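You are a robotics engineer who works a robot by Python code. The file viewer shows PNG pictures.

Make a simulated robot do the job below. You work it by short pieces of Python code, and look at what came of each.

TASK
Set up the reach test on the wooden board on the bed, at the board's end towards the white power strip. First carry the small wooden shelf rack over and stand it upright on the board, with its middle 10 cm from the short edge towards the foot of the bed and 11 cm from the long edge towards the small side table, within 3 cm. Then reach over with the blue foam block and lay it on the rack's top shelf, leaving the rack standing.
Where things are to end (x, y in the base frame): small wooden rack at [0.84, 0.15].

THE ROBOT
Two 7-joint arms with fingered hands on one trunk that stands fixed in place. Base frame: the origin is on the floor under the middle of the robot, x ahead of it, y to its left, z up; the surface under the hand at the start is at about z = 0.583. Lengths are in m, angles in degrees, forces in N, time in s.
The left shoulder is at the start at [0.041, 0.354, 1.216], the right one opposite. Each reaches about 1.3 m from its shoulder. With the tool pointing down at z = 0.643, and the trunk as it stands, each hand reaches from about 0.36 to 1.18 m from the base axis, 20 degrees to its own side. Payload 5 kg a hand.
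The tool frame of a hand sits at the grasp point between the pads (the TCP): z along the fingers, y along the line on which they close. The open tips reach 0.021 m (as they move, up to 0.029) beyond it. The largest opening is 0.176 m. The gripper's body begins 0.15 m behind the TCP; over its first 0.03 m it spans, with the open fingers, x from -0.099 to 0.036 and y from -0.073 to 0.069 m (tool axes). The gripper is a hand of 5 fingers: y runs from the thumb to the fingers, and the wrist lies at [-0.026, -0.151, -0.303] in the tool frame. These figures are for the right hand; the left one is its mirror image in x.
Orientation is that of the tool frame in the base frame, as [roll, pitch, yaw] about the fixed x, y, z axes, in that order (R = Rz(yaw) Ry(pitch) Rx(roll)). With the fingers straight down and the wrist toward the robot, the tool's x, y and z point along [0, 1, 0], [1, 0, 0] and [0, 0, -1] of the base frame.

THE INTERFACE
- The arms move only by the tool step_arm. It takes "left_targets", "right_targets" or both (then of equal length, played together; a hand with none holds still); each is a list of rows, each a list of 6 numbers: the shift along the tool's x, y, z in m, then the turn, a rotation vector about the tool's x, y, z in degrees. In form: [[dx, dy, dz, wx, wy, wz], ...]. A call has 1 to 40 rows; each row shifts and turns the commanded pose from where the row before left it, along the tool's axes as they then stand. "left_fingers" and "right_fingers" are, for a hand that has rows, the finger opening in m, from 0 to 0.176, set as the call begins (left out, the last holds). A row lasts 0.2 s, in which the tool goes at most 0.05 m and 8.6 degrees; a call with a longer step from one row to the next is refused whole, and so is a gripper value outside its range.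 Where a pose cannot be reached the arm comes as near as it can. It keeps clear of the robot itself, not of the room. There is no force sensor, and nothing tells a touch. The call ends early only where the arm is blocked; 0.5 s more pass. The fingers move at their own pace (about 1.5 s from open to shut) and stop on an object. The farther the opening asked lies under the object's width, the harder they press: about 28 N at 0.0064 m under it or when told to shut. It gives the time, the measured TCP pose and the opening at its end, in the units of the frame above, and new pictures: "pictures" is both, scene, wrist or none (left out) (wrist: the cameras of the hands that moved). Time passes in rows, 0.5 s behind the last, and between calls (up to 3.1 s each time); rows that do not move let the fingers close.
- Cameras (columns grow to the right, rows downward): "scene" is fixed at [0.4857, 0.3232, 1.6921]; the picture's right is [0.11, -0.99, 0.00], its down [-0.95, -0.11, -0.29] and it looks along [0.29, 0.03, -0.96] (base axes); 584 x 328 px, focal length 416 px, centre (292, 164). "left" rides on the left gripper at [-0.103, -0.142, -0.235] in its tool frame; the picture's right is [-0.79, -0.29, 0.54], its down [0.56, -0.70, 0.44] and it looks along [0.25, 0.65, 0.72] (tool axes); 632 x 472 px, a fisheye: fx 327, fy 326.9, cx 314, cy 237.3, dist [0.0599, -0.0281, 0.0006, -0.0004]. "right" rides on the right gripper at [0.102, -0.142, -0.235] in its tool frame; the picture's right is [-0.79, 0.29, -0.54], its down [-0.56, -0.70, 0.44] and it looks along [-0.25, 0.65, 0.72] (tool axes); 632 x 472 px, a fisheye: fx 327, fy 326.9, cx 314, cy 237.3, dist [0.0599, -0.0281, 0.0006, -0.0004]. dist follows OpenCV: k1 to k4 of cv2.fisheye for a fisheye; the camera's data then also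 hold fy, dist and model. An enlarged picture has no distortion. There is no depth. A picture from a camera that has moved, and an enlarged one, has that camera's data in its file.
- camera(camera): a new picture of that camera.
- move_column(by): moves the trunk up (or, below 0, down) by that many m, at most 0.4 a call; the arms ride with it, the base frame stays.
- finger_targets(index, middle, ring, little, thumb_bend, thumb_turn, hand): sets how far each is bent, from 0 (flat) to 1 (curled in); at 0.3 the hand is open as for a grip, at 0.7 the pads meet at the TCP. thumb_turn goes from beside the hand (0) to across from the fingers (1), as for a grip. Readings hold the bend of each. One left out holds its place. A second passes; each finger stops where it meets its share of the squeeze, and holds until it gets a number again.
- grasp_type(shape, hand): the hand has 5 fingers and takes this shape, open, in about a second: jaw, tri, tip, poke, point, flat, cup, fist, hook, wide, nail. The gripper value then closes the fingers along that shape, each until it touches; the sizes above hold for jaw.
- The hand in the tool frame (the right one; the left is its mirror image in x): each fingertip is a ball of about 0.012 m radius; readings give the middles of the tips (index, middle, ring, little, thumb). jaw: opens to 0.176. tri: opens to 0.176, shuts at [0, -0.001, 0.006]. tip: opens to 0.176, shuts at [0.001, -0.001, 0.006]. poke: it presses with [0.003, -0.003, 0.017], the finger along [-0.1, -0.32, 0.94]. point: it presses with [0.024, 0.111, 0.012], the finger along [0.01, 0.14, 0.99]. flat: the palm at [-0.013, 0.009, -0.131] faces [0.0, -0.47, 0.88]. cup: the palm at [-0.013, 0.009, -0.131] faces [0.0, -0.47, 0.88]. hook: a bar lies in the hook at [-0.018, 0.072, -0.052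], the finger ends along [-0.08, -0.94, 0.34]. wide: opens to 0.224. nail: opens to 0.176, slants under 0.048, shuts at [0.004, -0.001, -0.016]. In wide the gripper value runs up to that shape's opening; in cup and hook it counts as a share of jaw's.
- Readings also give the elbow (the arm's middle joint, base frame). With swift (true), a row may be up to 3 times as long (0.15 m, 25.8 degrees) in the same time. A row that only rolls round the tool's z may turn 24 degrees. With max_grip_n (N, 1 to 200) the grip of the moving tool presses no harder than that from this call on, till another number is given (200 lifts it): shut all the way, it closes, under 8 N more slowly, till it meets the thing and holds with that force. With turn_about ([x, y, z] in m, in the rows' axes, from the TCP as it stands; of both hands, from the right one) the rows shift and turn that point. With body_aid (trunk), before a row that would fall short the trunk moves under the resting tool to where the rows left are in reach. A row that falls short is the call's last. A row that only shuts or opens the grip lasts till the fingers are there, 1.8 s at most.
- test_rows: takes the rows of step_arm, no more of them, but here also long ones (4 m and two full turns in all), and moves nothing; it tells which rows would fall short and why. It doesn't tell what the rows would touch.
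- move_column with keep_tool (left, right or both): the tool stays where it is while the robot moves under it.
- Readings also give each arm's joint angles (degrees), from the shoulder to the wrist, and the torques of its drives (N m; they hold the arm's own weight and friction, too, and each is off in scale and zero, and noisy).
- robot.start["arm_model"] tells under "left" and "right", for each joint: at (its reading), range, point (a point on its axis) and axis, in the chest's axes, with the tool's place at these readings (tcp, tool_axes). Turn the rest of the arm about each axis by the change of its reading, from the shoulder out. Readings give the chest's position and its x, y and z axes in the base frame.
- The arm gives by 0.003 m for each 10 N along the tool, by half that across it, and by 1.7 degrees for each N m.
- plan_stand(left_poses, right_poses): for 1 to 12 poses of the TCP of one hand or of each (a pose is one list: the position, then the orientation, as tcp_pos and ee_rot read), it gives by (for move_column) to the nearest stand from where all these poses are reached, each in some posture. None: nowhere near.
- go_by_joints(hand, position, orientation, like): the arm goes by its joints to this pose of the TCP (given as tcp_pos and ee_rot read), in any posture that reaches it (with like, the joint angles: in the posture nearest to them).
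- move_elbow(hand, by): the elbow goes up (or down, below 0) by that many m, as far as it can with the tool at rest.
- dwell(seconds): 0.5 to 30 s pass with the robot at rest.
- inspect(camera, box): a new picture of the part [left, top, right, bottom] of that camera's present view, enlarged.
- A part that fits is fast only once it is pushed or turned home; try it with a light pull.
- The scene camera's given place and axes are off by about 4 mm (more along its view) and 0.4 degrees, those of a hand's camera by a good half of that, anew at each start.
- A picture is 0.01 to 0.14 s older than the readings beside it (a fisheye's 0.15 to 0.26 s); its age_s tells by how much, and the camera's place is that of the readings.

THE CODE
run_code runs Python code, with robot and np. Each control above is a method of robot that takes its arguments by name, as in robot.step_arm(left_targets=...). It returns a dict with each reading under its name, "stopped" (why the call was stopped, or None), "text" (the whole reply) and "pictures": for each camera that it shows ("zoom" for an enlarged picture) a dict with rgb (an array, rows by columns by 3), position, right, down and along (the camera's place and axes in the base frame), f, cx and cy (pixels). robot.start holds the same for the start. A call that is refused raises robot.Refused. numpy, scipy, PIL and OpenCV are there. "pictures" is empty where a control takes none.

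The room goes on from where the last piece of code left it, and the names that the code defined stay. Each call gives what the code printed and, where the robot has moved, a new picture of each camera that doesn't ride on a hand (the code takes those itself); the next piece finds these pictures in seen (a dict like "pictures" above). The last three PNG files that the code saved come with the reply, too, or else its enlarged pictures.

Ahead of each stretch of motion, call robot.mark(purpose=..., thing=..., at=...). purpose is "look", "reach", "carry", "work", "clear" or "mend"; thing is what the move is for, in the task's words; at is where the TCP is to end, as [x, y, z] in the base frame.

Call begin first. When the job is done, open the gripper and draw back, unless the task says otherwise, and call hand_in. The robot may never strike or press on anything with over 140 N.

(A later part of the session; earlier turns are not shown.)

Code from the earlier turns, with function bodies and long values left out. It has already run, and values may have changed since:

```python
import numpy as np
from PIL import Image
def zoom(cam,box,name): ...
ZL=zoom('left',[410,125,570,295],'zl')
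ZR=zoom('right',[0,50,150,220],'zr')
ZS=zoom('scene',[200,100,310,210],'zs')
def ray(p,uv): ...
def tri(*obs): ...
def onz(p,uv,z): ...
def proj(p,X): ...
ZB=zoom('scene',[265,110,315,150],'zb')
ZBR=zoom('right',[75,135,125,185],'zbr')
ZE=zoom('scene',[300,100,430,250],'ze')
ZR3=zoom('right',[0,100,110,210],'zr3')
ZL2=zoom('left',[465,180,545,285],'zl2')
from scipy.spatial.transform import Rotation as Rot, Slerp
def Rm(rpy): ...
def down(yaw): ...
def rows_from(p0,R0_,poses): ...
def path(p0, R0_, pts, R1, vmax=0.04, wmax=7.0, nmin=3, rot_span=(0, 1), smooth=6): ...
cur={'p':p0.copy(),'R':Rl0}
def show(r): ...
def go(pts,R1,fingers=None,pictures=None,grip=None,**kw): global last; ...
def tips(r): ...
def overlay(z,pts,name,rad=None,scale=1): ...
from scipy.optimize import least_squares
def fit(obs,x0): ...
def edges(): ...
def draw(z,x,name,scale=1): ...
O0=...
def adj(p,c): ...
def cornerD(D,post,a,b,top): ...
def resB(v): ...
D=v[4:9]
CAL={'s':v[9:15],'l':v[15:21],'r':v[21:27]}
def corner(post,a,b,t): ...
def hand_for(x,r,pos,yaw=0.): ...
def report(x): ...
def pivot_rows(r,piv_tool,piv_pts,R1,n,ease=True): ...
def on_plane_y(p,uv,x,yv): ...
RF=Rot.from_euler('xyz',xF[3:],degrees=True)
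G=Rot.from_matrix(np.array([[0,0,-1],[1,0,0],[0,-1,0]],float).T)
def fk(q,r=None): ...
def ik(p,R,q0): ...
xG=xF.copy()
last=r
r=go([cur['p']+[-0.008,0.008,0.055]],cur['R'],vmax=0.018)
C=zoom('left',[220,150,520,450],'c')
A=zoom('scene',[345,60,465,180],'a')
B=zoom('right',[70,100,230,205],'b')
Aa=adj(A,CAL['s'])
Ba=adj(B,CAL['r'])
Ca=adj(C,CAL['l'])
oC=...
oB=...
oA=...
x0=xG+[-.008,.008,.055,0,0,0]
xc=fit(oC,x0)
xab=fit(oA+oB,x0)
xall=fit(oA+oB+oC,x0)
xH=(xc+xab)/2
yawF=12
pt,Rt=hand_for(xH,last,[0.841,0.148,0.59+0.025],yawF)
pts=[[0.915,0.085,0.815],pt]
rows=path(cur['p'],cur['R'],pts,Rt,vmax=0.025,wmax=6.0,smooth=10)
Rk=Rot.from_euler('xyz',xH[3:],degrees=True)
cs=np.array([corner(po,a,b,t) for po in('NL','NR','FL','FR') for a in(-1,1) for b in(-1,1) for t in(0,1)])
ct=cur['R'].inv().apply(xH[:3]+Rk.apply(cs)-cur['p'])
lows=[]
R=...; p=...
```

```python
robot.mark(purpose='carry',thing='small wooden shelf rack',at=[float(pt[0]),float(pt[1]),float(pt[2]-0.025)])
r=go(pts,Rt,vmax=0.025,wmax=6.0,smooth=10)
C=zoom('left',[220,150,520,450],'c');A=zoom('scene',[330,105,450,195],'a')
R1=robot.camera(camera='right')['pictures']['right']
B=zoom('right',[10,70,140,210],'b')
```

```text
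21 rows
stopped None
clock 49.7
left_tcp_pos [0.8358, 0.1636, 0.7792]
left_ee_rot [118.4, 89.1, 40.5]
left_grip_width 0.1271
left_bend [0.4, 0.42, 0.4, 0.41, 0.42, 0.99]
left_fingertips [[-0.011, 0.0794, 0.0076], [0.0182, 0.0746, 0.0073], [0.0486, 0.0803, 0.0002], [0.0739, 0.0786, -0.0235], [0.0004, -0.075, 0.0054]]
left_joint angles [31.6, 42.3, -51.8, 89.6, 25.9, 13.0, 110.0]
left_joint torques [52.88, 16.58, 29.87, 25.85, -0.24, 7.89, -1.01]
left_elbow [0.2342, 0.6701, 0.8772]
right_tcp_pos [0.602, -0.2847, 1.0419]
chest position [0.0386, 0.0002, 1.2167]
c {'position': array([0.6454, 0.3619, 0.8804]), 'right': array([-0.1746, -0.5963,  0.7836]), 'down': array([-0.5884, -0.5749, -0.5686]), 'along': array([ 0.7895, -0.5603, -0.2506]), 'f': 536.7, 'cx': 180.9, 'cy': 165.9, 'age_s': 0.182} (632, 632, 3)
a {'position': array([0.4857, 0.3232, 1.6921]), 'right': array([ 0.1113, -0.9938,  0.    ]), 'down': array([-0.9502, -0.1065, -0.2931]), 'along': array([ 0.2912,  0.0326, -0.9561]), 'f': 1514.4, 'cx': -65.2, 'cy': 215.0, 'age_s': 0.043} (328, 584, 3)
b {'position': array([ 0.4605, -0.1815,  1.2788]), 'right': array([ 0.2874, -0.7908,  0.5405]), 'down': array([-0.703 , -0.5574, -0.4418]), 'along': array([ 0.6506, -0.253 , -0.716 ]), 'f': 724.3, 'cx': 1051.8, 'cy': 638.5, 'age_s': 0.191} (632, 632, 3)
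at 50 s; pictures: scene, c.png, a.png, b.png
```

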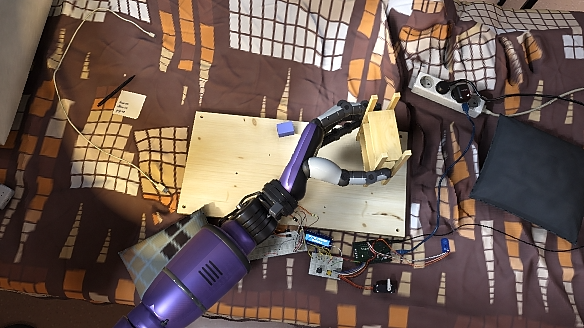

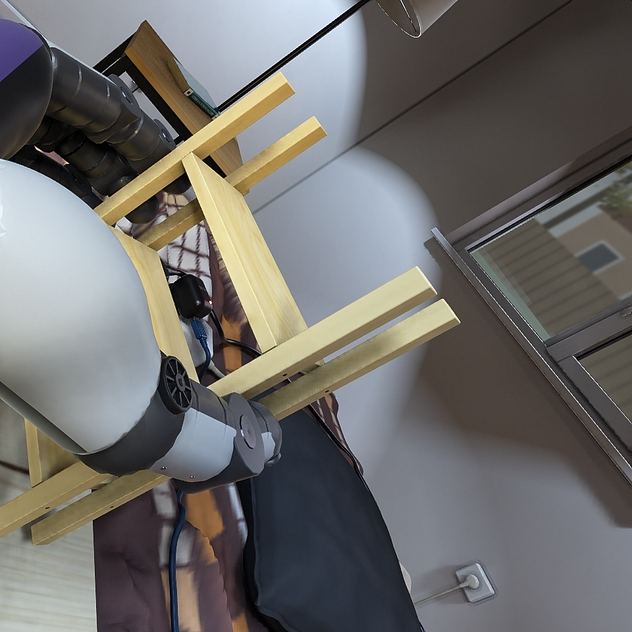

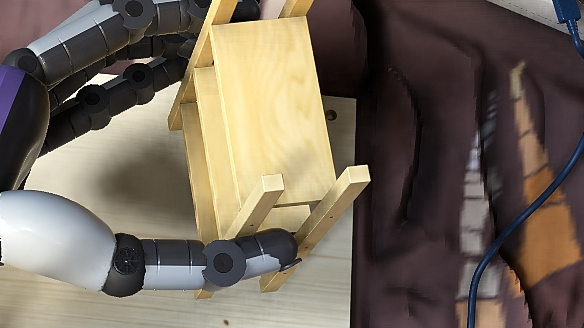

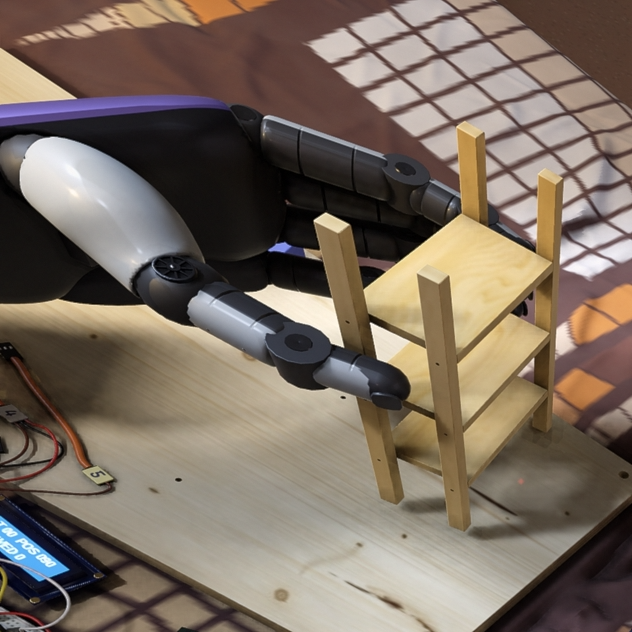

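```python
Aa=adj(A,CAL['s']);Ba=adj(B,CAL['r'])
oA=[(Aa,corner(*k),u) for k,u in [(('NL',1,1,1),(262,175)),(('NL',1,-1,1),(281,173)),(('NL',-1,-1,1),(284,189)),(('NL',-1,1,1),(265,191)),(('NR',1,1,1),(347,167)),(('NR',1,-1,1),(367,165)),(('NR',-1,-1,1),(370,181)),(('NR',-1,1,1),(351,183)),(('NL',-1,1,0),(196,299)),(('NL',-1,-1,0),(210,297)),(('NR',-1,1,0),(262,292)),(('NR',-1,-1,0),(277,291)),(('FL',-1,1,0),(169,130))]]
oB=[]
for po,c in dict(NL=[(313,221),(327,212),(351,223),(337,233)],NR=[(415,273),(428,264),(450,275),(438,285)],FL=[(456,127),(466,121),(485,131),(475,138)],FR=[(537,175),(545,168),(564,178),(555,185)]).items():
    for (a,b),u in zip([(-1,1),(1,1),(1,-1),(-1,-1)],c): oB.append((Ba,corner(po,a,b,1),u))
for po,c in dict(NL=[(380,497),(396,505),(404,498)],NR=[(448,524),(464,531),(471,524)],FR=[(532,426),(546,433),(552,428)]).items():
    for (a,b),u in zip([(-1,1),(-1,-1),(1,-1)],c): oB.append((Ba,corner(po,a,b,0),u))
x0=np.array([0.841,0.148,0.615,0,0,12.])
xa=fit(oA,x0);xb=fit(oB,x0);x=fit(oA+oB,x0);report(x)
print('board pts',tri((Aa,(331,115)),(Ba,(624,475))))
```

```text
pose [ 0.8438  0.1482  0.609  -0.9853 -0.4974 11.8017] rms mm 0.3575191493429267
pose [ 0.8459  0.1531  0.6064 -0.6206 -0.5387 11.8407] rms mm 0.8258080391859376
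pose [ 0.8432  0.1503  0.6101 -0.6274 -0.5673 11.9539] rms mm 1.0449259270330216
tips in rack frame [[ 0.0766  0.005   0.1804]
 [ 0.0719  0.0059  0.1512]
 [ 0.0777  0.0135  0.121 ]
 [ 0.0761  0.0377  0.0961]
 [-0.0778  0.0071  0.1685]]
NL [0.7735 0.1606 0.6092] low 0.6091
NR [0.7836 0.1127 0.6097] low 0.6096
FL [0.9027 0.1879 0.6105] low 0.6104
FR [0.9128 0.1401 0.611 ] low 0.6109
com [0.8416 0.1515 0.7401] left edge [0.8346 0.1814 0.8048] right edge [0.847  0.1227 0.8054]
board pts (array([0.9276, 0.0662, 0.5972]), [0.0001, 0.0001])
at 50 s; pictures: none, as the robot has not moved
```

```python
pt,Rt=hand_for(x,last,[0.842,0.149,0.589],12.)
cur['p']=np.array(last['left_tcp_pos']);cur['R']=Rm(last['left_ee_rot'])
print(pt-cur['p'])
r=go([pt],Rt,vmax=0.008)
C=zoom('left',[220,150,520,450],'c');A=zoom('scene',[330,105,450,195],'a');B=zoom('right',[60,140,130,210],'b')
```

```text
[ 0.0009 -0.0028 -0.0209]
4 rows
stopped None
clock 51.0
left_tcp_pos [0.8364, 0.1577, 0.7621]
left_ee_rot [142.2, 89.0, 64.1]
left_grip_width 0.1257
left_bend [0.4, 0.42, 0.39, 0.42, 0.42, 0.99]
left_fingertips [[-0.0121, 0.0795, 0.0072], [0.0182, 0.0746, 0.0073], [0.048, 0.0815, -0.0007], [0.0749, 0.0779, -0.0233], [-0.001, -0.0764, 0.0056]]
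left_joint angles [31.9, 41.3, -52.9, 87.6, 25.6, 14.2, 109.8]
left_joint torques [46.77, 17.62, 26.29, 20.51, -0.53, 5.17, -1.18]
left_elbow [0.2417, 0.6618, 0.8753]
right_tcp_pos [0.6016, -0.2849, 1.0419]
chest position [0.0378, -0.0003, 1.2149]
c {'position': array([0.647 , 0.357 , 0.8649]), 'right': array([-0.1767, -0.5998,  0.7804]), 'down': array([-0.5908, -0.5696, -0.5714]), 'along': array([ 0.7872, -0.5621, -0.2537]), 'f': 536.7, 'cx': 180.9, 'cy': 165.9, 'age_s': 0.186} (632, 632, 3)
a {'position': array([0.4857, 0.3232, 1.6921]), 'right': array([ 0.1113, -0.9938,  0.    ]), 'down': array([-0.9502, -0.1065, -0.2931]), 'along': array([ 0.2912,  0.0326, -0.9561]), 'f': 1514.4, 'cx': -65.2, 'cy': 215.0, 'age_s': 0.046} (328, 584, 3)
b {'position': array([ 0.46  , -0.1817,  1.2788]), 'right': array([ 0.2871, -0.7909,  0.5405]), 'down': array([-0.7029, -0.5573, -0.4421]), 'along': array([ 0.6509, -0.253 , -0.7158]), 'f': 1755.1, 'cx': 1720.2, 'cy': 726.3, 'age_s': 0.195} (632, 632, 3)
at 51 s; pictures: scene, c.png, a.png, b.png
```

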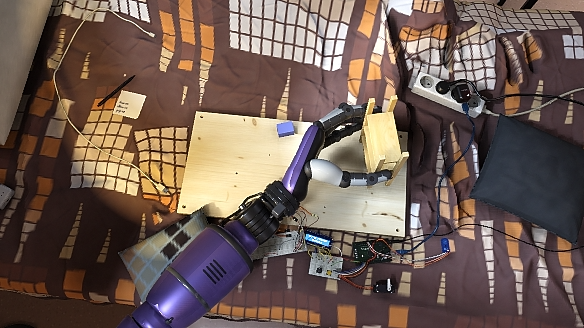

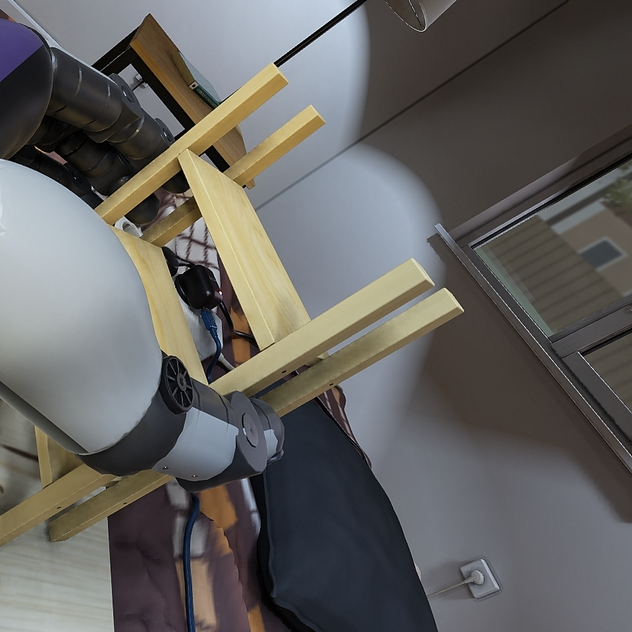

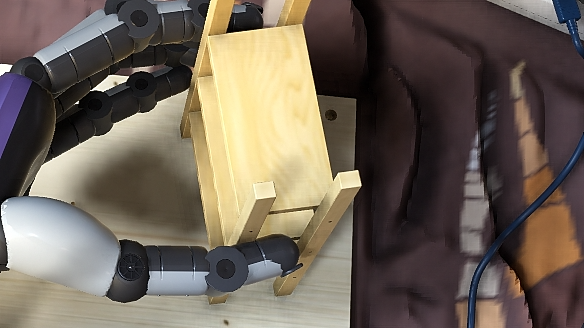

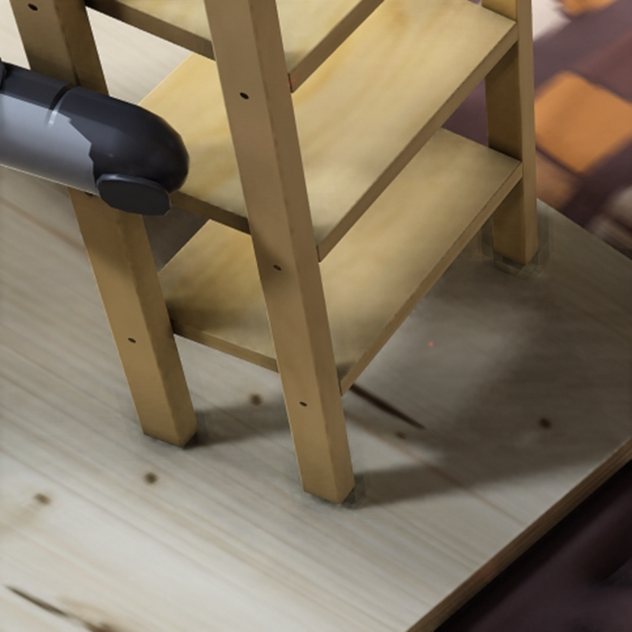

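```python
Aa=adj(A,CAL['s']);Ba=adj(B,CAL['r'])
oA=[(Aa,corner(*k),u) for k,u in [(('NL',1,1,1),(253,183)),(('NL',1,-1,1),(272,181)),(('NL',-1,-1,1),(276,197)),(('NL',-1,1,1),(256,199)),(('NR',1,1,1),(338,172)),(('NR',1,-1,1),(358,170)),(('NR',-1,-1,1),(361,185)),(('NR',-1,1,1),(341,187)),(('NL',-1,1,0),(210,305)),(('NL',-1,-1,0),(225,303)),(('NR',-1,1,0),(276,296)),(('NR',-1,-1,0),(290,294)),(('FL',-1,1,0),(182,138))]]
oB=[]
for po,c in dict(NL=[(141,432),(181,447),(197,431)],NR=[(303,489),(339,505),(355,487)],FR=[(493,254),(525,267),(538,253)]).items():
    for (a,b),u in zip([(-1,1),(-1,-1),(1,-1)],c): oB.append((Ba,corner(po,a,b,0),u))
xa=fit(oA,x);x=fit(oA+oB,x);report(x)
```

```text
pose [ 0.8445  0.1363  0.596  -4.1476  0.0964 12.558 ] rms mm 0.33246944482719054
pose [ 0.8436  0.1368  0.5986 -4.1314  0.0886 12.4971] rms mm 0.5329707358776768
tips in rack frame [[ 0.0764  0.001   0.177 ]
 [ 0.0719  0.0035  0.1468]
 [ 0.0793  0.014   0.1178]
 [ 0.0762  0.0388  0.0929]
 [-0.0793  0.0053  0.1643]]
NL [0.7739 0.1464 0.5969] low 0.5965
NR [0.7844 0.0987 0.6004] low 0.6
FL [0.9029 0.1749 0.5967] low 0.5963
FR [0.9134 0.1273 0.6002] low 0.5998
com [0.8418 0.146  0.7282] left edge [0.8344 0.1798 0.7909] right edge [0.8474 0.1214 0.7952]
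at 51 s; pictures: none, as the robot has not moved
```

```python
Rk=Rot.from_euler('xyz',x[3:],degrees=True)
piv=x[:3]+Rk.apply([0,0.030,0]);Ry=Rot.from_euler('z',x[5],degrees=True)
pos=piv-Ry.apply([0,0.030,0]);pos[2]-=0.0005
pt,Rt=hand_for(x,last,pos,x[5]);print(pos,pt,cur['p'])
r=go([pt],Rt,vmax=0.008,wmax=2)
A=zoom('scene',[330,105,450,195],'a');B=zoom('right',[60,140,130,210],'b')
```

```text
[0.8437 0.1368 0.5959] [0.8387 0.146  0.7606] [0.8367 0.1608 0.7583]
3 rows
stopped None
clock 51.9
left_tcp_pos [0.8389, 0.1456, 0.7609]
left_ee_rot [171.6, 85.1, 93.6]
left_grip_width 0.1252
left_bend [0.4, 0.42, 0.39, 0.42, 0.42, 0.99]
left_fingertips [[-0.0108, 0.0793, 0.0072], [0.0182, 0.0746, 0.0073], [0.048, 0.0815, -0.0007], [0.0732, 0.0777, -0.0233], [-0.001, -0.0764, 0.0056]]
left_joint angles [32.9, 41.5, -53.2, 90.0, 24.7, 8.4, 108.7]
left_joint torques [49.11, 14.75, 26.41, 23.65, -0.69, 6.4, -1.09]
left_elbow [0.2445, 0.664, 0.8792]
right_tcp_pos [0.6017, -0.2847, 1.0421]
chest position [0.038, -0.0001, 1.2148]
a {'position': array([0.4857, 0.3232, 1.6921]), 'right': array([ 0.1113, -0.9938,  0.    ]), 'down': array([-0.9502, -0.1065, -0.2931]), 'along': array([ 0.2912,  0.0326, -0.9561]), 'f': 1514.4, 'cx': -65.2, 'cy': 215.0, 'age_s': 0.016} (328, 584, 3)
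b {'position': array([ 0.4601, -0.1815,  1.279 ]), 'right': array([ 0.2872, -0.7908,  0.5406]), 'down': array([-0.7028, -0.5574, -0.4421]), 'along': array([ 0.6509, -0.253 , -0.7158]), 'f': 1755.1, 'cx': 1720.2, 'cy': 726.3, 'age_s': 0.197} (632, 632, 3)
at 52 s; pictures: scene, a.png, b.png
```

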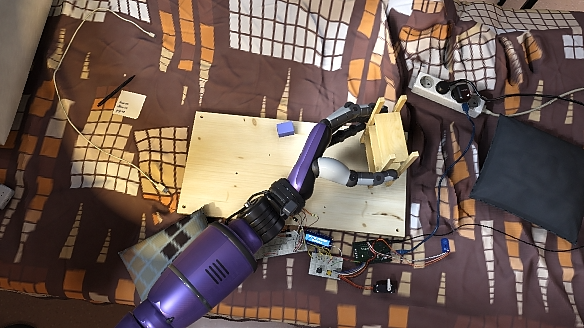

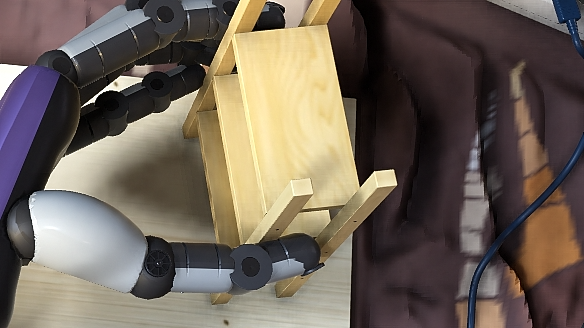

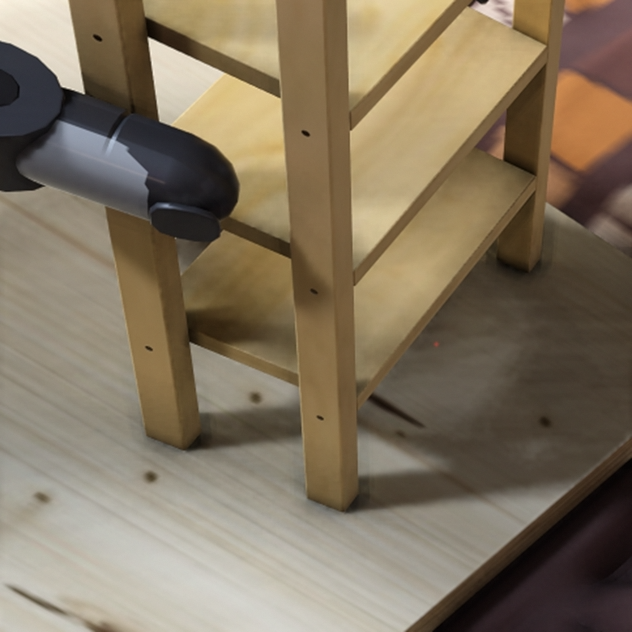

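```python
Ry=Rot.from_euler('z',12.5,degrees=True)
blk=np.array([0.9145,0.391,0.604]);Rb=down(108)
pre=np.array([0.9125,0.390,0.715])
back=cur['p']+Ry.apply([0,0.12,0.008])
rows=path(cur['p'],cur['R'],[back,pre],Rb,vmax=0.03,wmax=8.0,rot_span=(0.28,1),smooth=5)
t=robot.test_rows(left_targets=rows);print(len(rows),t['text'])
if 'every row is in reach' in t['text']:
    robot.mark(purpose='clear',thing='small wooden shelf rack',at=[float(a) for a in back])
    r=robot.step_arm(left_targets=[[0]*6],left_fingers=0.176);last=r;print(r['left_grip_width'],r['left_fingertips'],r['left_tcp_pos'])
    if r['left_grip_width']>0.165:
        robot.mark(purpose='reach',thing='blue foam block',at=[0.9145,0.391,0.622])
        r=go([back,pre],Rb,vmax=0.03,wmax=8.0,rot_span=(0.28,1),smooth=5)
    L1=robot.camera(camera='left')['pictures']['left'];Image.fromarray(L1['rgb']).save('l.png')
    A=zoom('scene',[330,85,450,195],'a');B=zoom('right',[10,70,140,210],'b')
```

```text
20 every row is in reach
left fingertips at the last pose, as now bent (base frame): [[0.991, 0.402, 0.707], [0.978, 0.43, 0.707], [0.974, 0.459, 0.714], [0.964, 0.483, 0.736], [0.84, 0.364, 0.709]]
0.1735 [[-0.0111, 0.0988, 0.0065], [0.0189, 0.1005, 0.0071], [0.0482, 0.101, 0.0003], [0.0748, 0.093, -0.0301], [-0.0001, -0.101, 0.004]] [0.838, 0.1444, 0.7592]
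20 rows
stopped None
clock 58.0
left_tcp_pos [0.9132, 0.3894, 0.7141]
left_ee_rot [-179.8, 0.2, 108.0]
left_grip_width 0.1734
left_bend [0.31, 0.3, 0.3, 0.33, 0.31, 0.97]
left_fingertips [[-0.0103, 0.1001, 0.006], [0.0189, 0.1005, 0.0071], [0.0482, 0.101, 0.0003], [0.0748, 0.093, -0.0301], [0.0003, -0.1023, 0.0037]]
left_joint angles [92.7, 42.6, -108.7, 90.3, 48.1, -59.5, 84.2]
left_joint torques [70.01, 1.78, 33.85, 0.71, -4.66, 0.94, -0.28]
left_elbow [0.4332, 0.6652, 1.1894]
right_tcp_pos [0.6021, -0.2847, 1.0419]
chest position [0.0388, 0.0001, 1.2149]
a {'position': array([0.4857, 0.3232, 1.6921]), 'right': array([ 0.1113, -0.9938,  0.    ]), 'down': array([-0.9502, -0.1065, -0.2931]), 'along': array([ 0.2912,  0.0326, -0.9561]), 'f': 1239.1, 'cx': -0.2, 'cy': 235.6, 'age_s': 0.038} (328, 584, 3)
b {'position': array([ 0.4605, -0.1815,  1.2788]), 'right': array([ 0.2873, -0.7908,  0.5406]), 'down': array([-0.7028, -0.5574, -0.442 ]), 'along': array([ 0.6509, -0.2529, -0.7159]), 'f': 724.3, 'cx': 1051.8, 'cy': 638.5, 'age_s': 0.22} (632, 632, 3)
at 58 s; pictures: scene, l.png, a.png, b.png
```

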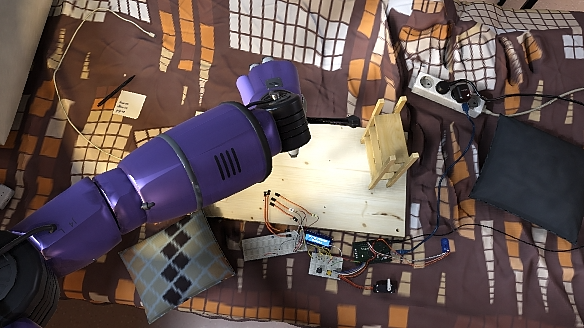

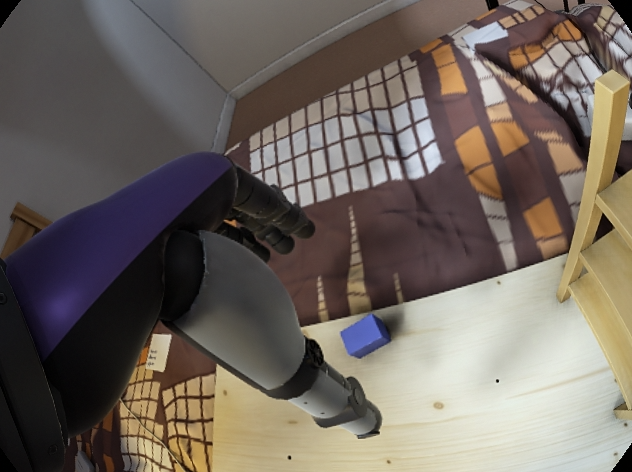

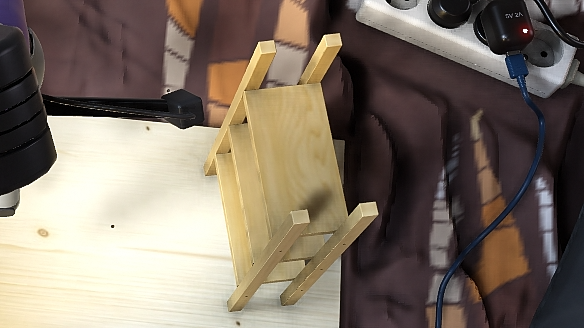

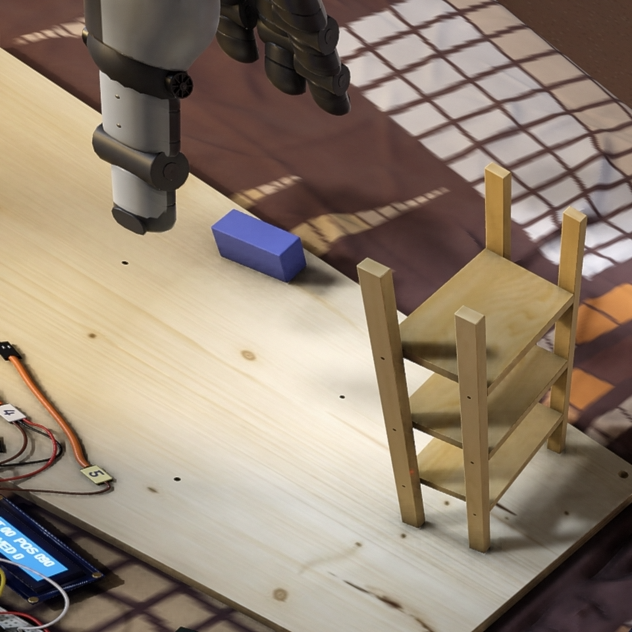

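```python
Aa=adj(A,CAL['s']);Ba=adj(B,CAL['r'])
oA=[];oB=[]
for po,c in dict(NL=[(293,224),(291,211),(307,209),(310,222)],NR=[(362,216),(359,203),(375,201),(378,214)],FL=[(261,54),(258,42),(273,40),(276,52)],FR=[(327,47),(324,35),(339,33),(342,45)]).items():
    for (a,b),u in zip([(-1,1),(1,1),(1,-1),(-1,-1)],c): oA.append((Aa,corner(po,a,b,1),u))
oA+=[(Aa,corner('NL',-1,1,0),(228,312)),(Aa,corner('NL',-1,-1,0),(240,310)),(Aa,corner('NR',-1,1,0),(282,305)),(Aa,corner('NR',-1,-1,0),(294,304)),(Aa,corner('FL',-1,1,0),(205,176))]
for po,c in dict(NL=[(356,266),(369,258),(392,269),(379,278)],NR=[(454,314),(465,305),(486,315),(474,325)],FL=[(484,169),(493,163),(512,172),(502,179)],FR=[(561,213),(569,206),(587,215),(579,222)]).items():
    for (a,b),u in zip([(-1,1),(1,1),(1,-1),(-1,-1)],c): oB.append((Ba,corner(po,a,b,1),u))
for po,c in dict(NL=[(402,521),(418,528),(425,521)],NR=[(469,546),(484,553),(491,546)],FR=[(548,448),(561,454),(566,449)]).items():
    for (a,b),u in zip([(-1,1),(-1,-1),(1,-1)],c): oB.append((Ba,corner(po,a,b,0),u))
xS=fit(oA+oB,np.array([0.8437,0.137,0.596,0,0,12.5]))
C=zoom('left',[325,297,405,377],'c');B=zoom('right',[45,100,90,150],'b')
```

```text
pose [ 0.8423  0.1341  0.5945 -0.0272 -0.2067 12.7859] rms mm 1.0030658980753904
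c {'position': array([0.8092, 0.2478, 0.9492]), 'right': array([-0.0302, -0.8428, -0.5373]), 'down': array([-0.8418,  0.3113, -0.4411]), 'along': array([ 0.539 ,  0.439 , -0.7189]), 'f': 2285.3, 'cx': -66.0, 'cy': -421.8, 'age_s': 0.177} (632, 632, 3)
b {'position': array([ 0.4605, -0.1815,  1.2788]), 'right': array([ 0.2873, -0.7908,  0.5406]), 'down': array([-0.7028, -0.5574, -0.442 ]), 'along': array([ 0.6509, -0.2529, -0.7159]), 'f': 2108.2, 'cx': 2348.9, 'cy': 1250.7, 'age_s': 0.22} (632, 632, 3)
at 58 s; pictures: c.png, b.png
```

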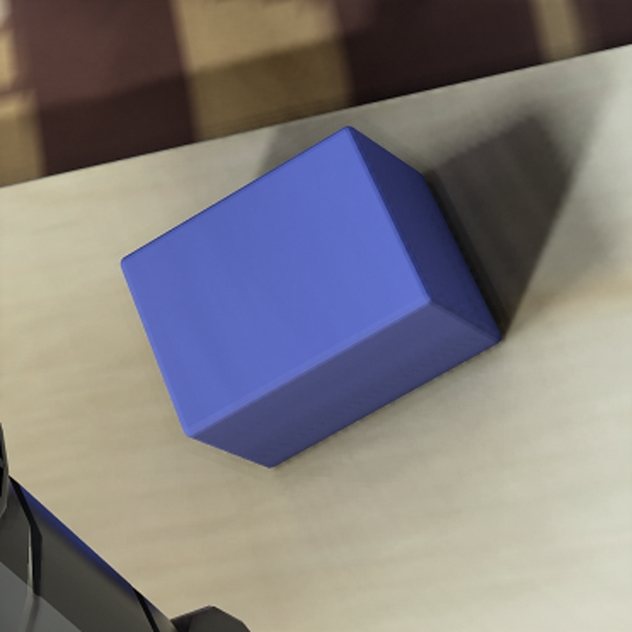

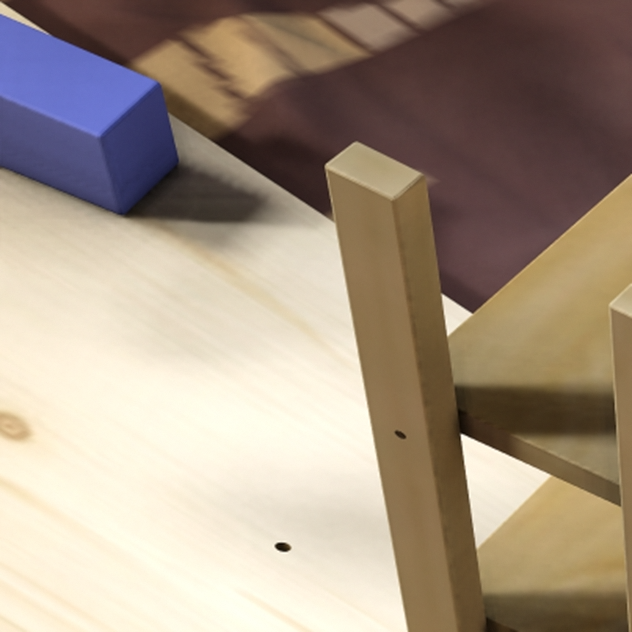

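```python
Ca=adj(C,CAL['l']);Bb=adj(B,CAL['r']);ZBa=adj(ZB,CAL['s']);ZBRa=adj(ZBR,CAL['r'])
cn=[]
for a,b,c,d in [((181,117),(254,243),(120,262),None),((309,91),(445,316),(350,125),(160,82)),((326,171),(399,390),(430,299),(101,138)),((196,196),(201,320),(187,436),None),((201,226),(205,390),(272,469),None),((326,203),(398,457),(503,341),(122,215))]:
    o=[(ZBa,a),(ZBRa,b),(Ca,c)]+([(Bb,d)] if d else [])
    X,e=tri(*o);cn.append(X);print(X,e,onz(Ca,c,X[2]))
cn=np.array(cn);print('centre',cn[:4].mean(0),'yaw',np.degrees(np.arctan2(*((cn[0]+cn[1]-cn[2]-cn[3])[[1,0]]))),np.linalg.norm(cn[0]-cn[1]),np.linalg.norm(cn[1]-cn[2]))
L1a=adj(L1,CAL['l'])
print('hole2',tri((adj(ZS,CAL['s']),(515,181.5)),(adj(ZR,CAL['r']),(565,581)),(Bb,(283,547)),(L1a,(497.5,381))))
ZEa=adj(ZE,CAL['s']);cf=onz(ZEa,(385,69.5),0.593);cnr=onz(ZEa,(378.5,299),0.593);cl=onz(adj(ZS,CAL['s']),(116,34),0.591)
def dl(p,a,b): u=(b-a)[:2]/np.linalg.norm((b-a)[:2]);w=(p-a)[:2];return abs(u[0]*w[1]-u[1]*w[0])
print('from short edge',dl(xS[:3],cf,cnr),'from long edge',dl(xS[:3],cf,cl))
```

```text
[0.9142 0.414  0.6274] [0.0011, 0.0022, 0.0022] [0.9129 0.4157 0.6274]
[0.9281 0.3726 0.6273] [0.0011, 0.0019, 0.0026, 0.0009] [0.9264 0.3747 0.6273]
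[0.9005 0.3639 0.6269] [0.0008, 0.0017, 0.0028, 0.0008] [0.8988 0.3661 0.6269]
[0.8871 0.4056 0.6261] [0.0012, 0.0022, 0.0021] [0.8857 0.4072 0.6261]
[0.8866 0.4049 0.5985] [0.0014, 0.002, 0.002] [0.8851 0.4064 0.5985]
[0.9001 0.3636 0.5986] [0.0007, 0.002, 0.0028, 0.001] [0.8984 0.3658 0.5986]
centre [0.9075 0.389  0.6269] yaw 17.3599666058645 0.043619502614447324 0.028969147928701547
hole2 (array([0.835 , 0.2585, 0.5963]), [0.0007, 0.0017, 0.0011, 0.0027])
from short edge 0.0875306664279111 from long edge 0.10323859296399314
at 58 s; pictures: none, as the robot has not moved
```

```python
B58=robot.inspect(camera='right',box=[10,70,140,210])['pictures']['zoom'];A58=A
pts_obs={
'b0':[('s',ZB,(181,117)),('r0',ZBR,(254,243)),('l1',C,(120,262)),('r1',B58,(233,209))],
'b1':[('s',ZB,(309,91)),('r0',ZBR,(445,316)),('l1',C,(350,125)),('r1',B,(160,82))],
'b2':[('s',ZB,(326,171)),('r0',ZBR,(399,390)),('l1',C,(430,299)),('r1',B,(101,138))],
'b3':[('s',ZB,(196,196)),('r0',ZBR,(201,320)),('l1',C,(187,436)),('r1',B58,(211,227))],
'B3':[('s',ZB,(201,226)),('r0',ZBR,(205,390)),('l1',C,(272,469))],
'B2':[('s',ZB,(326,203)),('r0',ZBR,(398,457)),('l1',C,(503,341)),('r1',B,(122,215))],
'H2':[('s',ZS,(515,181.5)),('r0',ZR,(565,581)),('l0',ZL,(527,193)),('r1',B,(283,547)),('l1',L1,(497.5,381))],
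'H1':[('s',ZS,(335,163.5)),('r0',ZR3,(448.5,437)),('r1',B58,(124.5,263)),('l1',L1,(289.5,457.5))],
'K1':[('s',ZS,(445,188)),('r0',ZR3,(578,534)),('l0',ZL2,(544,58)),('r1',B58,(248,356)),('l1',L1,(438,406))],
'K2':[('s',ZS,(375,238)),('r0',ZR3,(429,533)),('l0',ZL2,(501,247)),('r1',B58,(92,336))],
'H3':[('s',ZE,(204.5,234)),('r1',B58,(177,479))]}
names=list(pts_obs);X0=np.array([tri(*[(p,u) for c,p,u in pts_obs[n]])[0] for n in names])
rack1=[('s',A58,m,u) for p,m,u in oA]+[('r1',B58,m,u) for p,m,u in oB]
def resG(v,flat=True):
    cal={'s':v[0:6],'l':v[6:12],'r':v[12:18]};dv={'l0':v[18:24],'l1':v[24:30],'r0':v[30:36],'r1':v[36:42],'s':np.zeros(6)}
    P=v[42:42+3*len(names)].reshape(-1,3);w=v[42+3*len(names):];zb_=w[0]
    out=[];cache={}
    def e(c,p,X,uv):
        k=id(p)
        if k not in cache: cache[k]=adj(p,cal[c[0]]+dv[c])
        out.extend((proj(cache[k],X)-uv)/p['f']*((X-p['position'])@p['along'])*1000/0.7)
    for n,X in zip(names,P):
        for c,p,uv in pts_obs[n]: e(c,p,X,uv)
        if n[0]!='b' and flat: out.append((X[2]-zb_)/0.001)
    R0k=Rot.from_euler('z',w[3],degrees=True);R1k=Rot.from_euler('z',w[6],degrees=True);Dd=np.r_[w[7:10],D[3:]]
    for c,p,post,a,b,t,uv in O0: e({'s':'s','l':'l0','r':'r0'}[c],p,np.r_[w[1:3],zb_]+R0k.apply(cornerD(Dd,post,a,b,t)),uv)
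    for c,p,m,uv in rack1: e(c,p,np.r_[w[4:6],zb_]+R1k.apply(m*[Dd[1]/D[1],Dd[2]/D[2],Dd[0]/D[0]]),uv)
    for c,k in (('s',1),('l',.6),('r',.6)): out.extend(cal[c][:3]/(np.array([.003,.003,.005])*k));out.extend(cal[c][3:]/(0.3*k))
    for c in ('l0','l1','r0','r1'): out.extend(dv[c][:3]/0.001);out.extend(dv[c][3:]/0.15)
    return np.array(out)
v0=np.r_[np.zeros(42),X0.ravel(),0.593,0.774,0.49,1.2,0.842,0.134,12.8,D[:3]]
sc=np.r_[([.01]*3+[1]*3)*7,[.01]*X0.size,.01,.01,.01,1,.01,.01,1,.01,.01,.01]
s=least_squares(resG,v0,x_scale=sc,max_nfev=15);v=s.x
print('rms',np.sqrt(np.mean(s.fun**2)));print(v[:42].reshape(7,6));P=v[42:42+3*len(names)].reshape(-1,3)
for n,X in zip(names,P):print(n,X)
w=v[42+3*len(names):];print(w,'block',P[:4].mean(0))
cov=np.linalg.inv(s.jac.T@s.jac);print('sd z',np.sqrt(cov[42+3*len(names),42+3*len(names)]))
```

```text
rms 4.012308838336294
[[ 0.0135  0.0174 -0.0108  0.0666  0.4872  1.2106]
 [-0.0019 -0.01   -0.053   0.656  -0.177  -0.2243]
 [ 0.0057 -0.0062 -0.0468  0.2573  0.1841  0.8837]
 [ 0.0075 -0.0146 -0.0061  1.3745  0.7098 -0.1918]
 [-0.0081  0.0115  0.0003 -0.9189 -0.8327  0.036 ]
 [ 0.0055  0.0012 -0.0026 -0.2272  0.3844  0.3611]
 [-0.0037 -0.0031 -0.0026  0.4059 -0.2565  0.2526]]
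b0 [0.8584 0.3777 0.7437]
b1 [0.8694 0.3404 0.7448]
b2 [0.8459 0.3337 0.7428]
b3 [0.8351 0.3712 0.7415]
B3 [0.837  0.3714 0.712 ]
B2 [0.8469 0.3348 0.715 ]
H2 [0.787  0.2409 0.7143]
H1 [0.7779 0.3868 0.7295]
K1 [0.7767 0.2981 0.7133]
K2 [0.7275 0.3523 0.7137]
H3 [0.6691 0.2437 0.7127]
[ 0.7132  0.7335  0.4513  0.3744  0.7906  0.1272 12.0134  0.2328  0.0597
  0.0221] block [0.8522 0.3558 0.7432]
sd z 0.002246065046764389
at 58 s; pictures: 148_zoom.png
```

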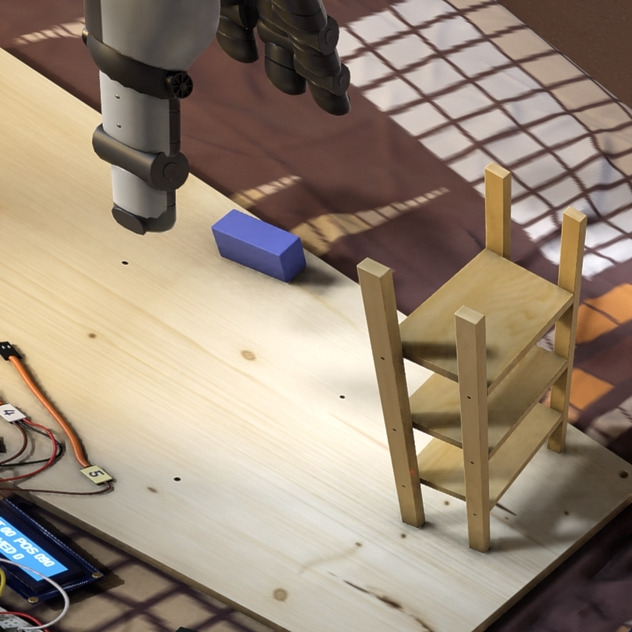

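```python
print(proj(L1,[0.839,0.427,0.595]),proj(L1,[0.825,0.322,0.595]))
pts_obs['H1']=pts_obs['H1'][:3]
X0=np.array([tri(*[(p,u) for c,p,u in pts_obs[n]])[0] for n in names])
v0=np.r_[np.zeros(42),X0.ravel(),0.593,0.774,0.49,1.2,0.842,0.134,12.8,D[:3]]
s=least_squares(resG,v0,x_scale=sc,max_nfev=20,loss='soft_l1',f_scale=2.0);v=s.x
print('rms',np.sqrt(np.mean(s.fun**2)),'max',np.abs(s.fun).max());print(v[:42].reshape(7,6));P=v[42:42+3*len(names)].reshape(-1,3)
for n,X in zip(names,P):print(n,X)
w=v[42+3*len(names):];print(w,'block',P[:4].mean(0))
cov=np.linalg.inv(s.jac.T@s.jac);print('sd z',np.sqrt(cov[42+3*len(names),42+3*len(names)]))
```

```text
[347.3154 399.5112] [438.7969 400.0227]
rms 0.5349097183742373 max 2.0328606446304636
[[ 0.0014  0.0026  0.0044 -0.0704 -0.1441  0.2777]
 [-0.0004 -0.0012 -0.0004  0.1489 -0.0535 -0.0649]
 [-0.0005 -0.0001 -0.002   0.1103  0.0152 -0.023 ]
 [ 0.      0.0002  0.      0.0284 -0.0073 -0.0379]
 [-0.0002 -0.0005 -0.0001  0.0691 -0.0296 -0.0068]
 [-0.0004 -0.0002 -0.0003  0.1115  0.0212 -0.0139]
 [ 0.0002  0.0002  0.0001 -0.0315 -0.0107 -0.0021]]
b0 [0.9145 0.4151 0.628 ]
b1 [0.9278 0.3736 0.6287]
b2 [0.9003 0.3649 0.628 ]
b3 [0.8873 0.4066 0.6272]
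B3 [0.8872 0.4063 0.5983]
B2 [0.9004 0.365  0.5988]
H2 [0.8345 0.2596 0.598 ]
H1 [0.834  0.4264 0.5982]
K1 [0.8215 0.3227 0.5976]
K2 [0.7676 0.3816 0.5978]
H3 [0.7052 0.2618 0.5983]
[ 0.5981  0.7713  0.4896  1.207   0.8403  0.1352 12.6568  0.2635  0.0654
  0.0243] block [0.9075 0.39   0.628 ]
sd z 0.002714599873353039
at 58 s; pictures: none, as the robot has not moved
```

```python
CAL={'s':v[0:6],'l':v[6:12],'r':v[12:18]};D=np.r_[w[7:10],D[3:]];H,hx,hy=D[:3];zboard=w[0]
xS=np.array([w[4],w[5],zboard,0,0,w[6]]);blk=P[:4].mean(0)
Rb=down(107.5)
pgb=np.r_[blk[:2],0.6295]-Rb.apply([0.004,0,0]);print(pgb)
cur['p']=np.array(last['left_tcp_pos']);cur['R']=Rm(last['left_ee_rot'])
robot.mark(purpose='reach',thing='blue foam block',at=[float(a) for a in pgb])
r=go([pgb],Rb,fingers=0.07,vmax=0.018,grip=6)
print(tips(last))
C=zoom('left',[260,200,440,380],'c');B=zoom('right',[10,75,80,145],'b')
```

```text
[0.9087 0.3862 0.6295]
7 rows
stopped None
clock 59.9
left_tcp_pos [0.9083, 0.3842, 0.6295]
left_ee_rot [-179.9, 0.1, 107.6]
left_grip_width 0.0708
left_bend [0.54, 0.54, 0.54, 0.54, 0.54, 1.0]
left_fingertips [[-0.0101, 0.0466, 0.0061], [0.0196, 0.0474, 0.007], [0.0483, 0.0492, 0.0006], [0.0739, 0.0517, -0.0212], [0.0002, -0.0487, 0.005]]
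left_joint angles [86.6, 40.2, -109.8, 86.1, 42.3, -55.3, 87.9]
left_joint torques [68.19, 4.96, 31.37, 1.04, -4.52, 0.04, -0.3]
left_elbow [0.44, 0.6486, 1.1435]
right_tcp_pos [0.6021, -0.2849, 1.0421]
chest position [0.0387, -0.0002, 1.2151]
[[0.9558 0.3886 0.6233]
 [0.9475 0.4172 0.6224]
 [0.9406 0.4451 0.6287]
 [0.9353 0.4703 0.6505]
 [0.8618 0.3697 0.6246]]
c {'position': array([0.8016, 0.2425, 0.8647]), 'right': array([-0.0374, -0.841 , -0.5398]), 'down': array([-0.8381,  0.3207, -0.4415]), 'along': array([ 0.5443,  0.4358, -0.7167]), 'f': 1048.6, 'cx': 184.4, 'cy': 124.9, 'age_s': 0.182} (632, 632, 3)
b {'position': array([ 0.4605, -0.1818,  1.2789]), 'right': array([ 0.287 , -0.7909,  0.5405]), 'down': array([-0.7028, -0.5572, -0.4422]), 'along': array([ 0.651 , -0.2529, -0.7157]), 'f': 1105.1, 'cx': 1590.7, 'cy': 929.8, 'age_s': 0.191} (632, 632, 3)
at 60 s; pictures: scene, c.png, b.png
```

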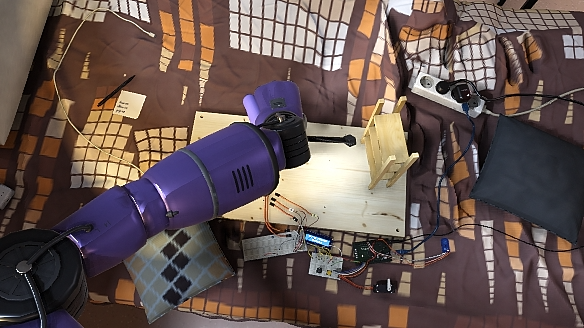

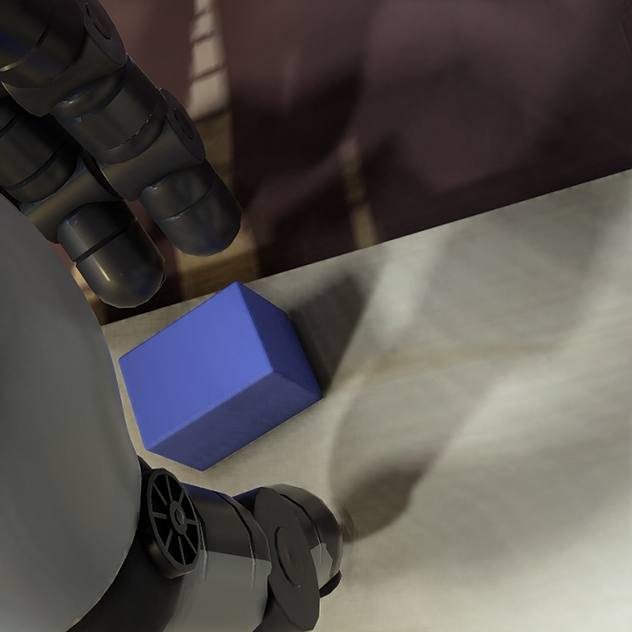

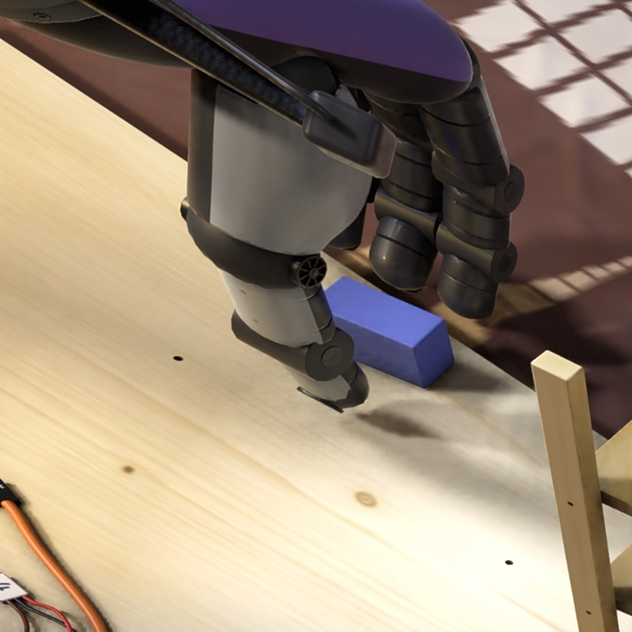

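```python
r=robot.step_arm(left_targets=[[0]*6],left_fingers=0.018,max_grip_n=6);last=r;show(r)
C=zoom('left',[260,200,440,380],'c');B=zoom('right',[10,75,80,145],'b')
```

```text
stopped None
clock 61.2
left_tcp_pos [0.9083, 0.3843, 0.6294]
left_ee_rot [-179.9, 0.1, 107.6]
left_grip_width 0.0202
left_bend [0.66, 0.66, 0.68, 0.68, 0.65, 1.0]
left_fingertips [[-0.0115, 0.0196, 0.0067], [0.0202, 0.0214, 0.0067], [0.0481, 0.0167, 0.0003], [0.0752, 0.0202, -0.0211], [0.0002, -0.0252, 0.0053]]
left_joint angles [86.7, 40.1, -109.8, 86.1, 42.4, -55.4, 87.9]
left_joint torques [68.94, 4.66, 31.11, 1.02, -4.36, 0.03, -0.22]
left_elbow [0.4405, 0.6477, 1.1463]
right_tcp_pos [0.6022, -0.2849, 1.0418]
chest position [0.0388, -0.0001, 1.2151]
c {'position': array([0.8019, 0.2425, 0.8646]), 'right': array([-0.0374, -0.8409, -0.5399]), 'down': array([-0.8386,  0.3203, -0.4407]), 'along': array([ 0.5435,  0.4362, -0.7171]), 'f': 1048.6, 'cx': 184.4, 'cy': 124.9, 'age_s': 0.176} (632, 632, 3)
b {'position': array([ 0.4607, -0.1817,  1.2787]), 'right': array([ 0.2873, -0.7909,  0.5405]), 'down': array([-0.703 , -0.5573, -0.4419]), 'along': array([ 0.6507, -0.2529, -0.716 ]), 'f': 1105.1, 'cx': 1590.7, 'cy': 929.8, 'age_s': 0.218} (632, 632, 3)
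at 61 s; pictures: scene, c.png, b.png
```

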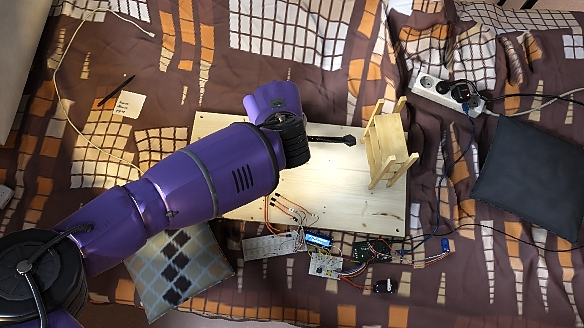

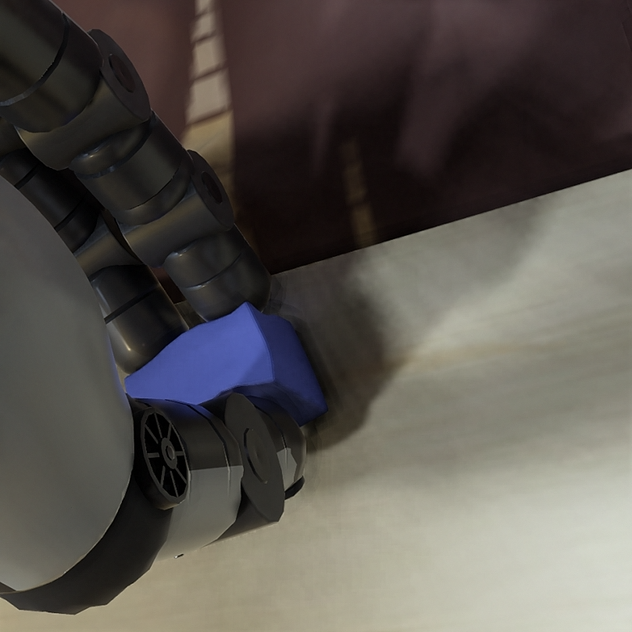

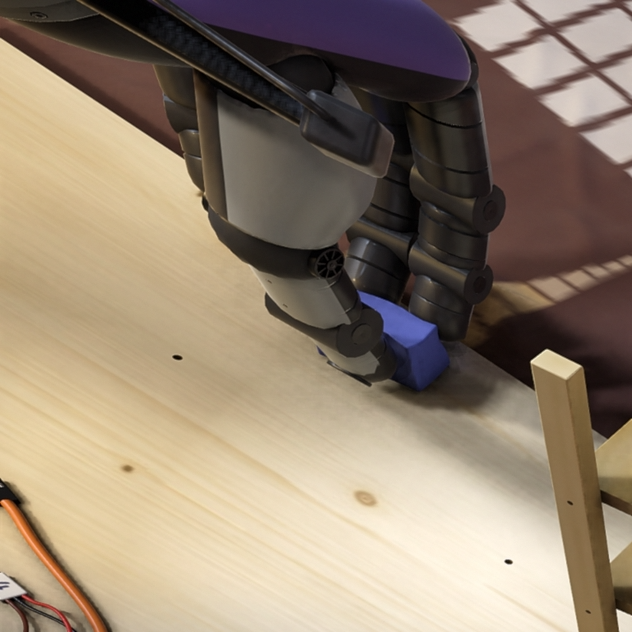

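```python
r=robot.finger_targets(ring=0.4,little=0.4,hand='left');last=r;show(r)
C=zoom('left',[260,200,440,380],'c');B=zoom('right',[10,75,80,145],'b')
```

```text
stopped None
clock 62.5
left_tcp_pos [0.9082, 0.3844, 0.6293]
left_ee_rot [-179.9, 0.1, 107.6]
left_grip_width 0.0275
left_bend [0.67, 0.67, 0.64, 0.62, 0.66, 1.0]
left_fingertips [[-0.0109, 0.0185, 0.0068], [0.0201, 0.0203, 0.0069], [0.0461, 0.025, 0.0014], [0.075, 0.0317, -0.0189], [0.0002, -0.0216, 0.0048]]
left_joint angles [86.6, 40.1, -109.8, 86.1, 42.4, -55.3, 87.8]
left_joint torques [68.68, 4.45, 30.89, 0.66, -4.35, 0.04, -0.26]
left_elbow [0.4405, 0.6477, 1.1463]
right_tcp_pos [0.6022, -0.2849, 1.0418]
chest position [0.0388, -0.0001, 1.2151]
c {'position': array([0.8018, 0.2426, 0.8646]), 'right': array([-0.0378, -0.8409, -0.5399]), 'down': array([-0.8384,  0.3207, -0.4407]), 'along': array([ 0.5437,  0.4359, -0.7171]), 'f': 1048.6, 'cx': 184.4, 'cy': 124.9, 'age_s': 0.183} (632, 632, 3)
b {'position': array([ 0.4606, -0.1817,  1.2787]), 'right': array([ 0.2873, -0.7908,  0.5405]), 'down': array([-0.7029, -0.5574, -0.4419]), 'along': array([ 0.6507, -0.2529, -0.716 ]), 'f': 1105.1, 'cx': 1590.7, 'cy': 929.8, 'age_s': 0.192} (632, 632, 3)
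at 62 s; pictures: scene, c.png, b.png
```

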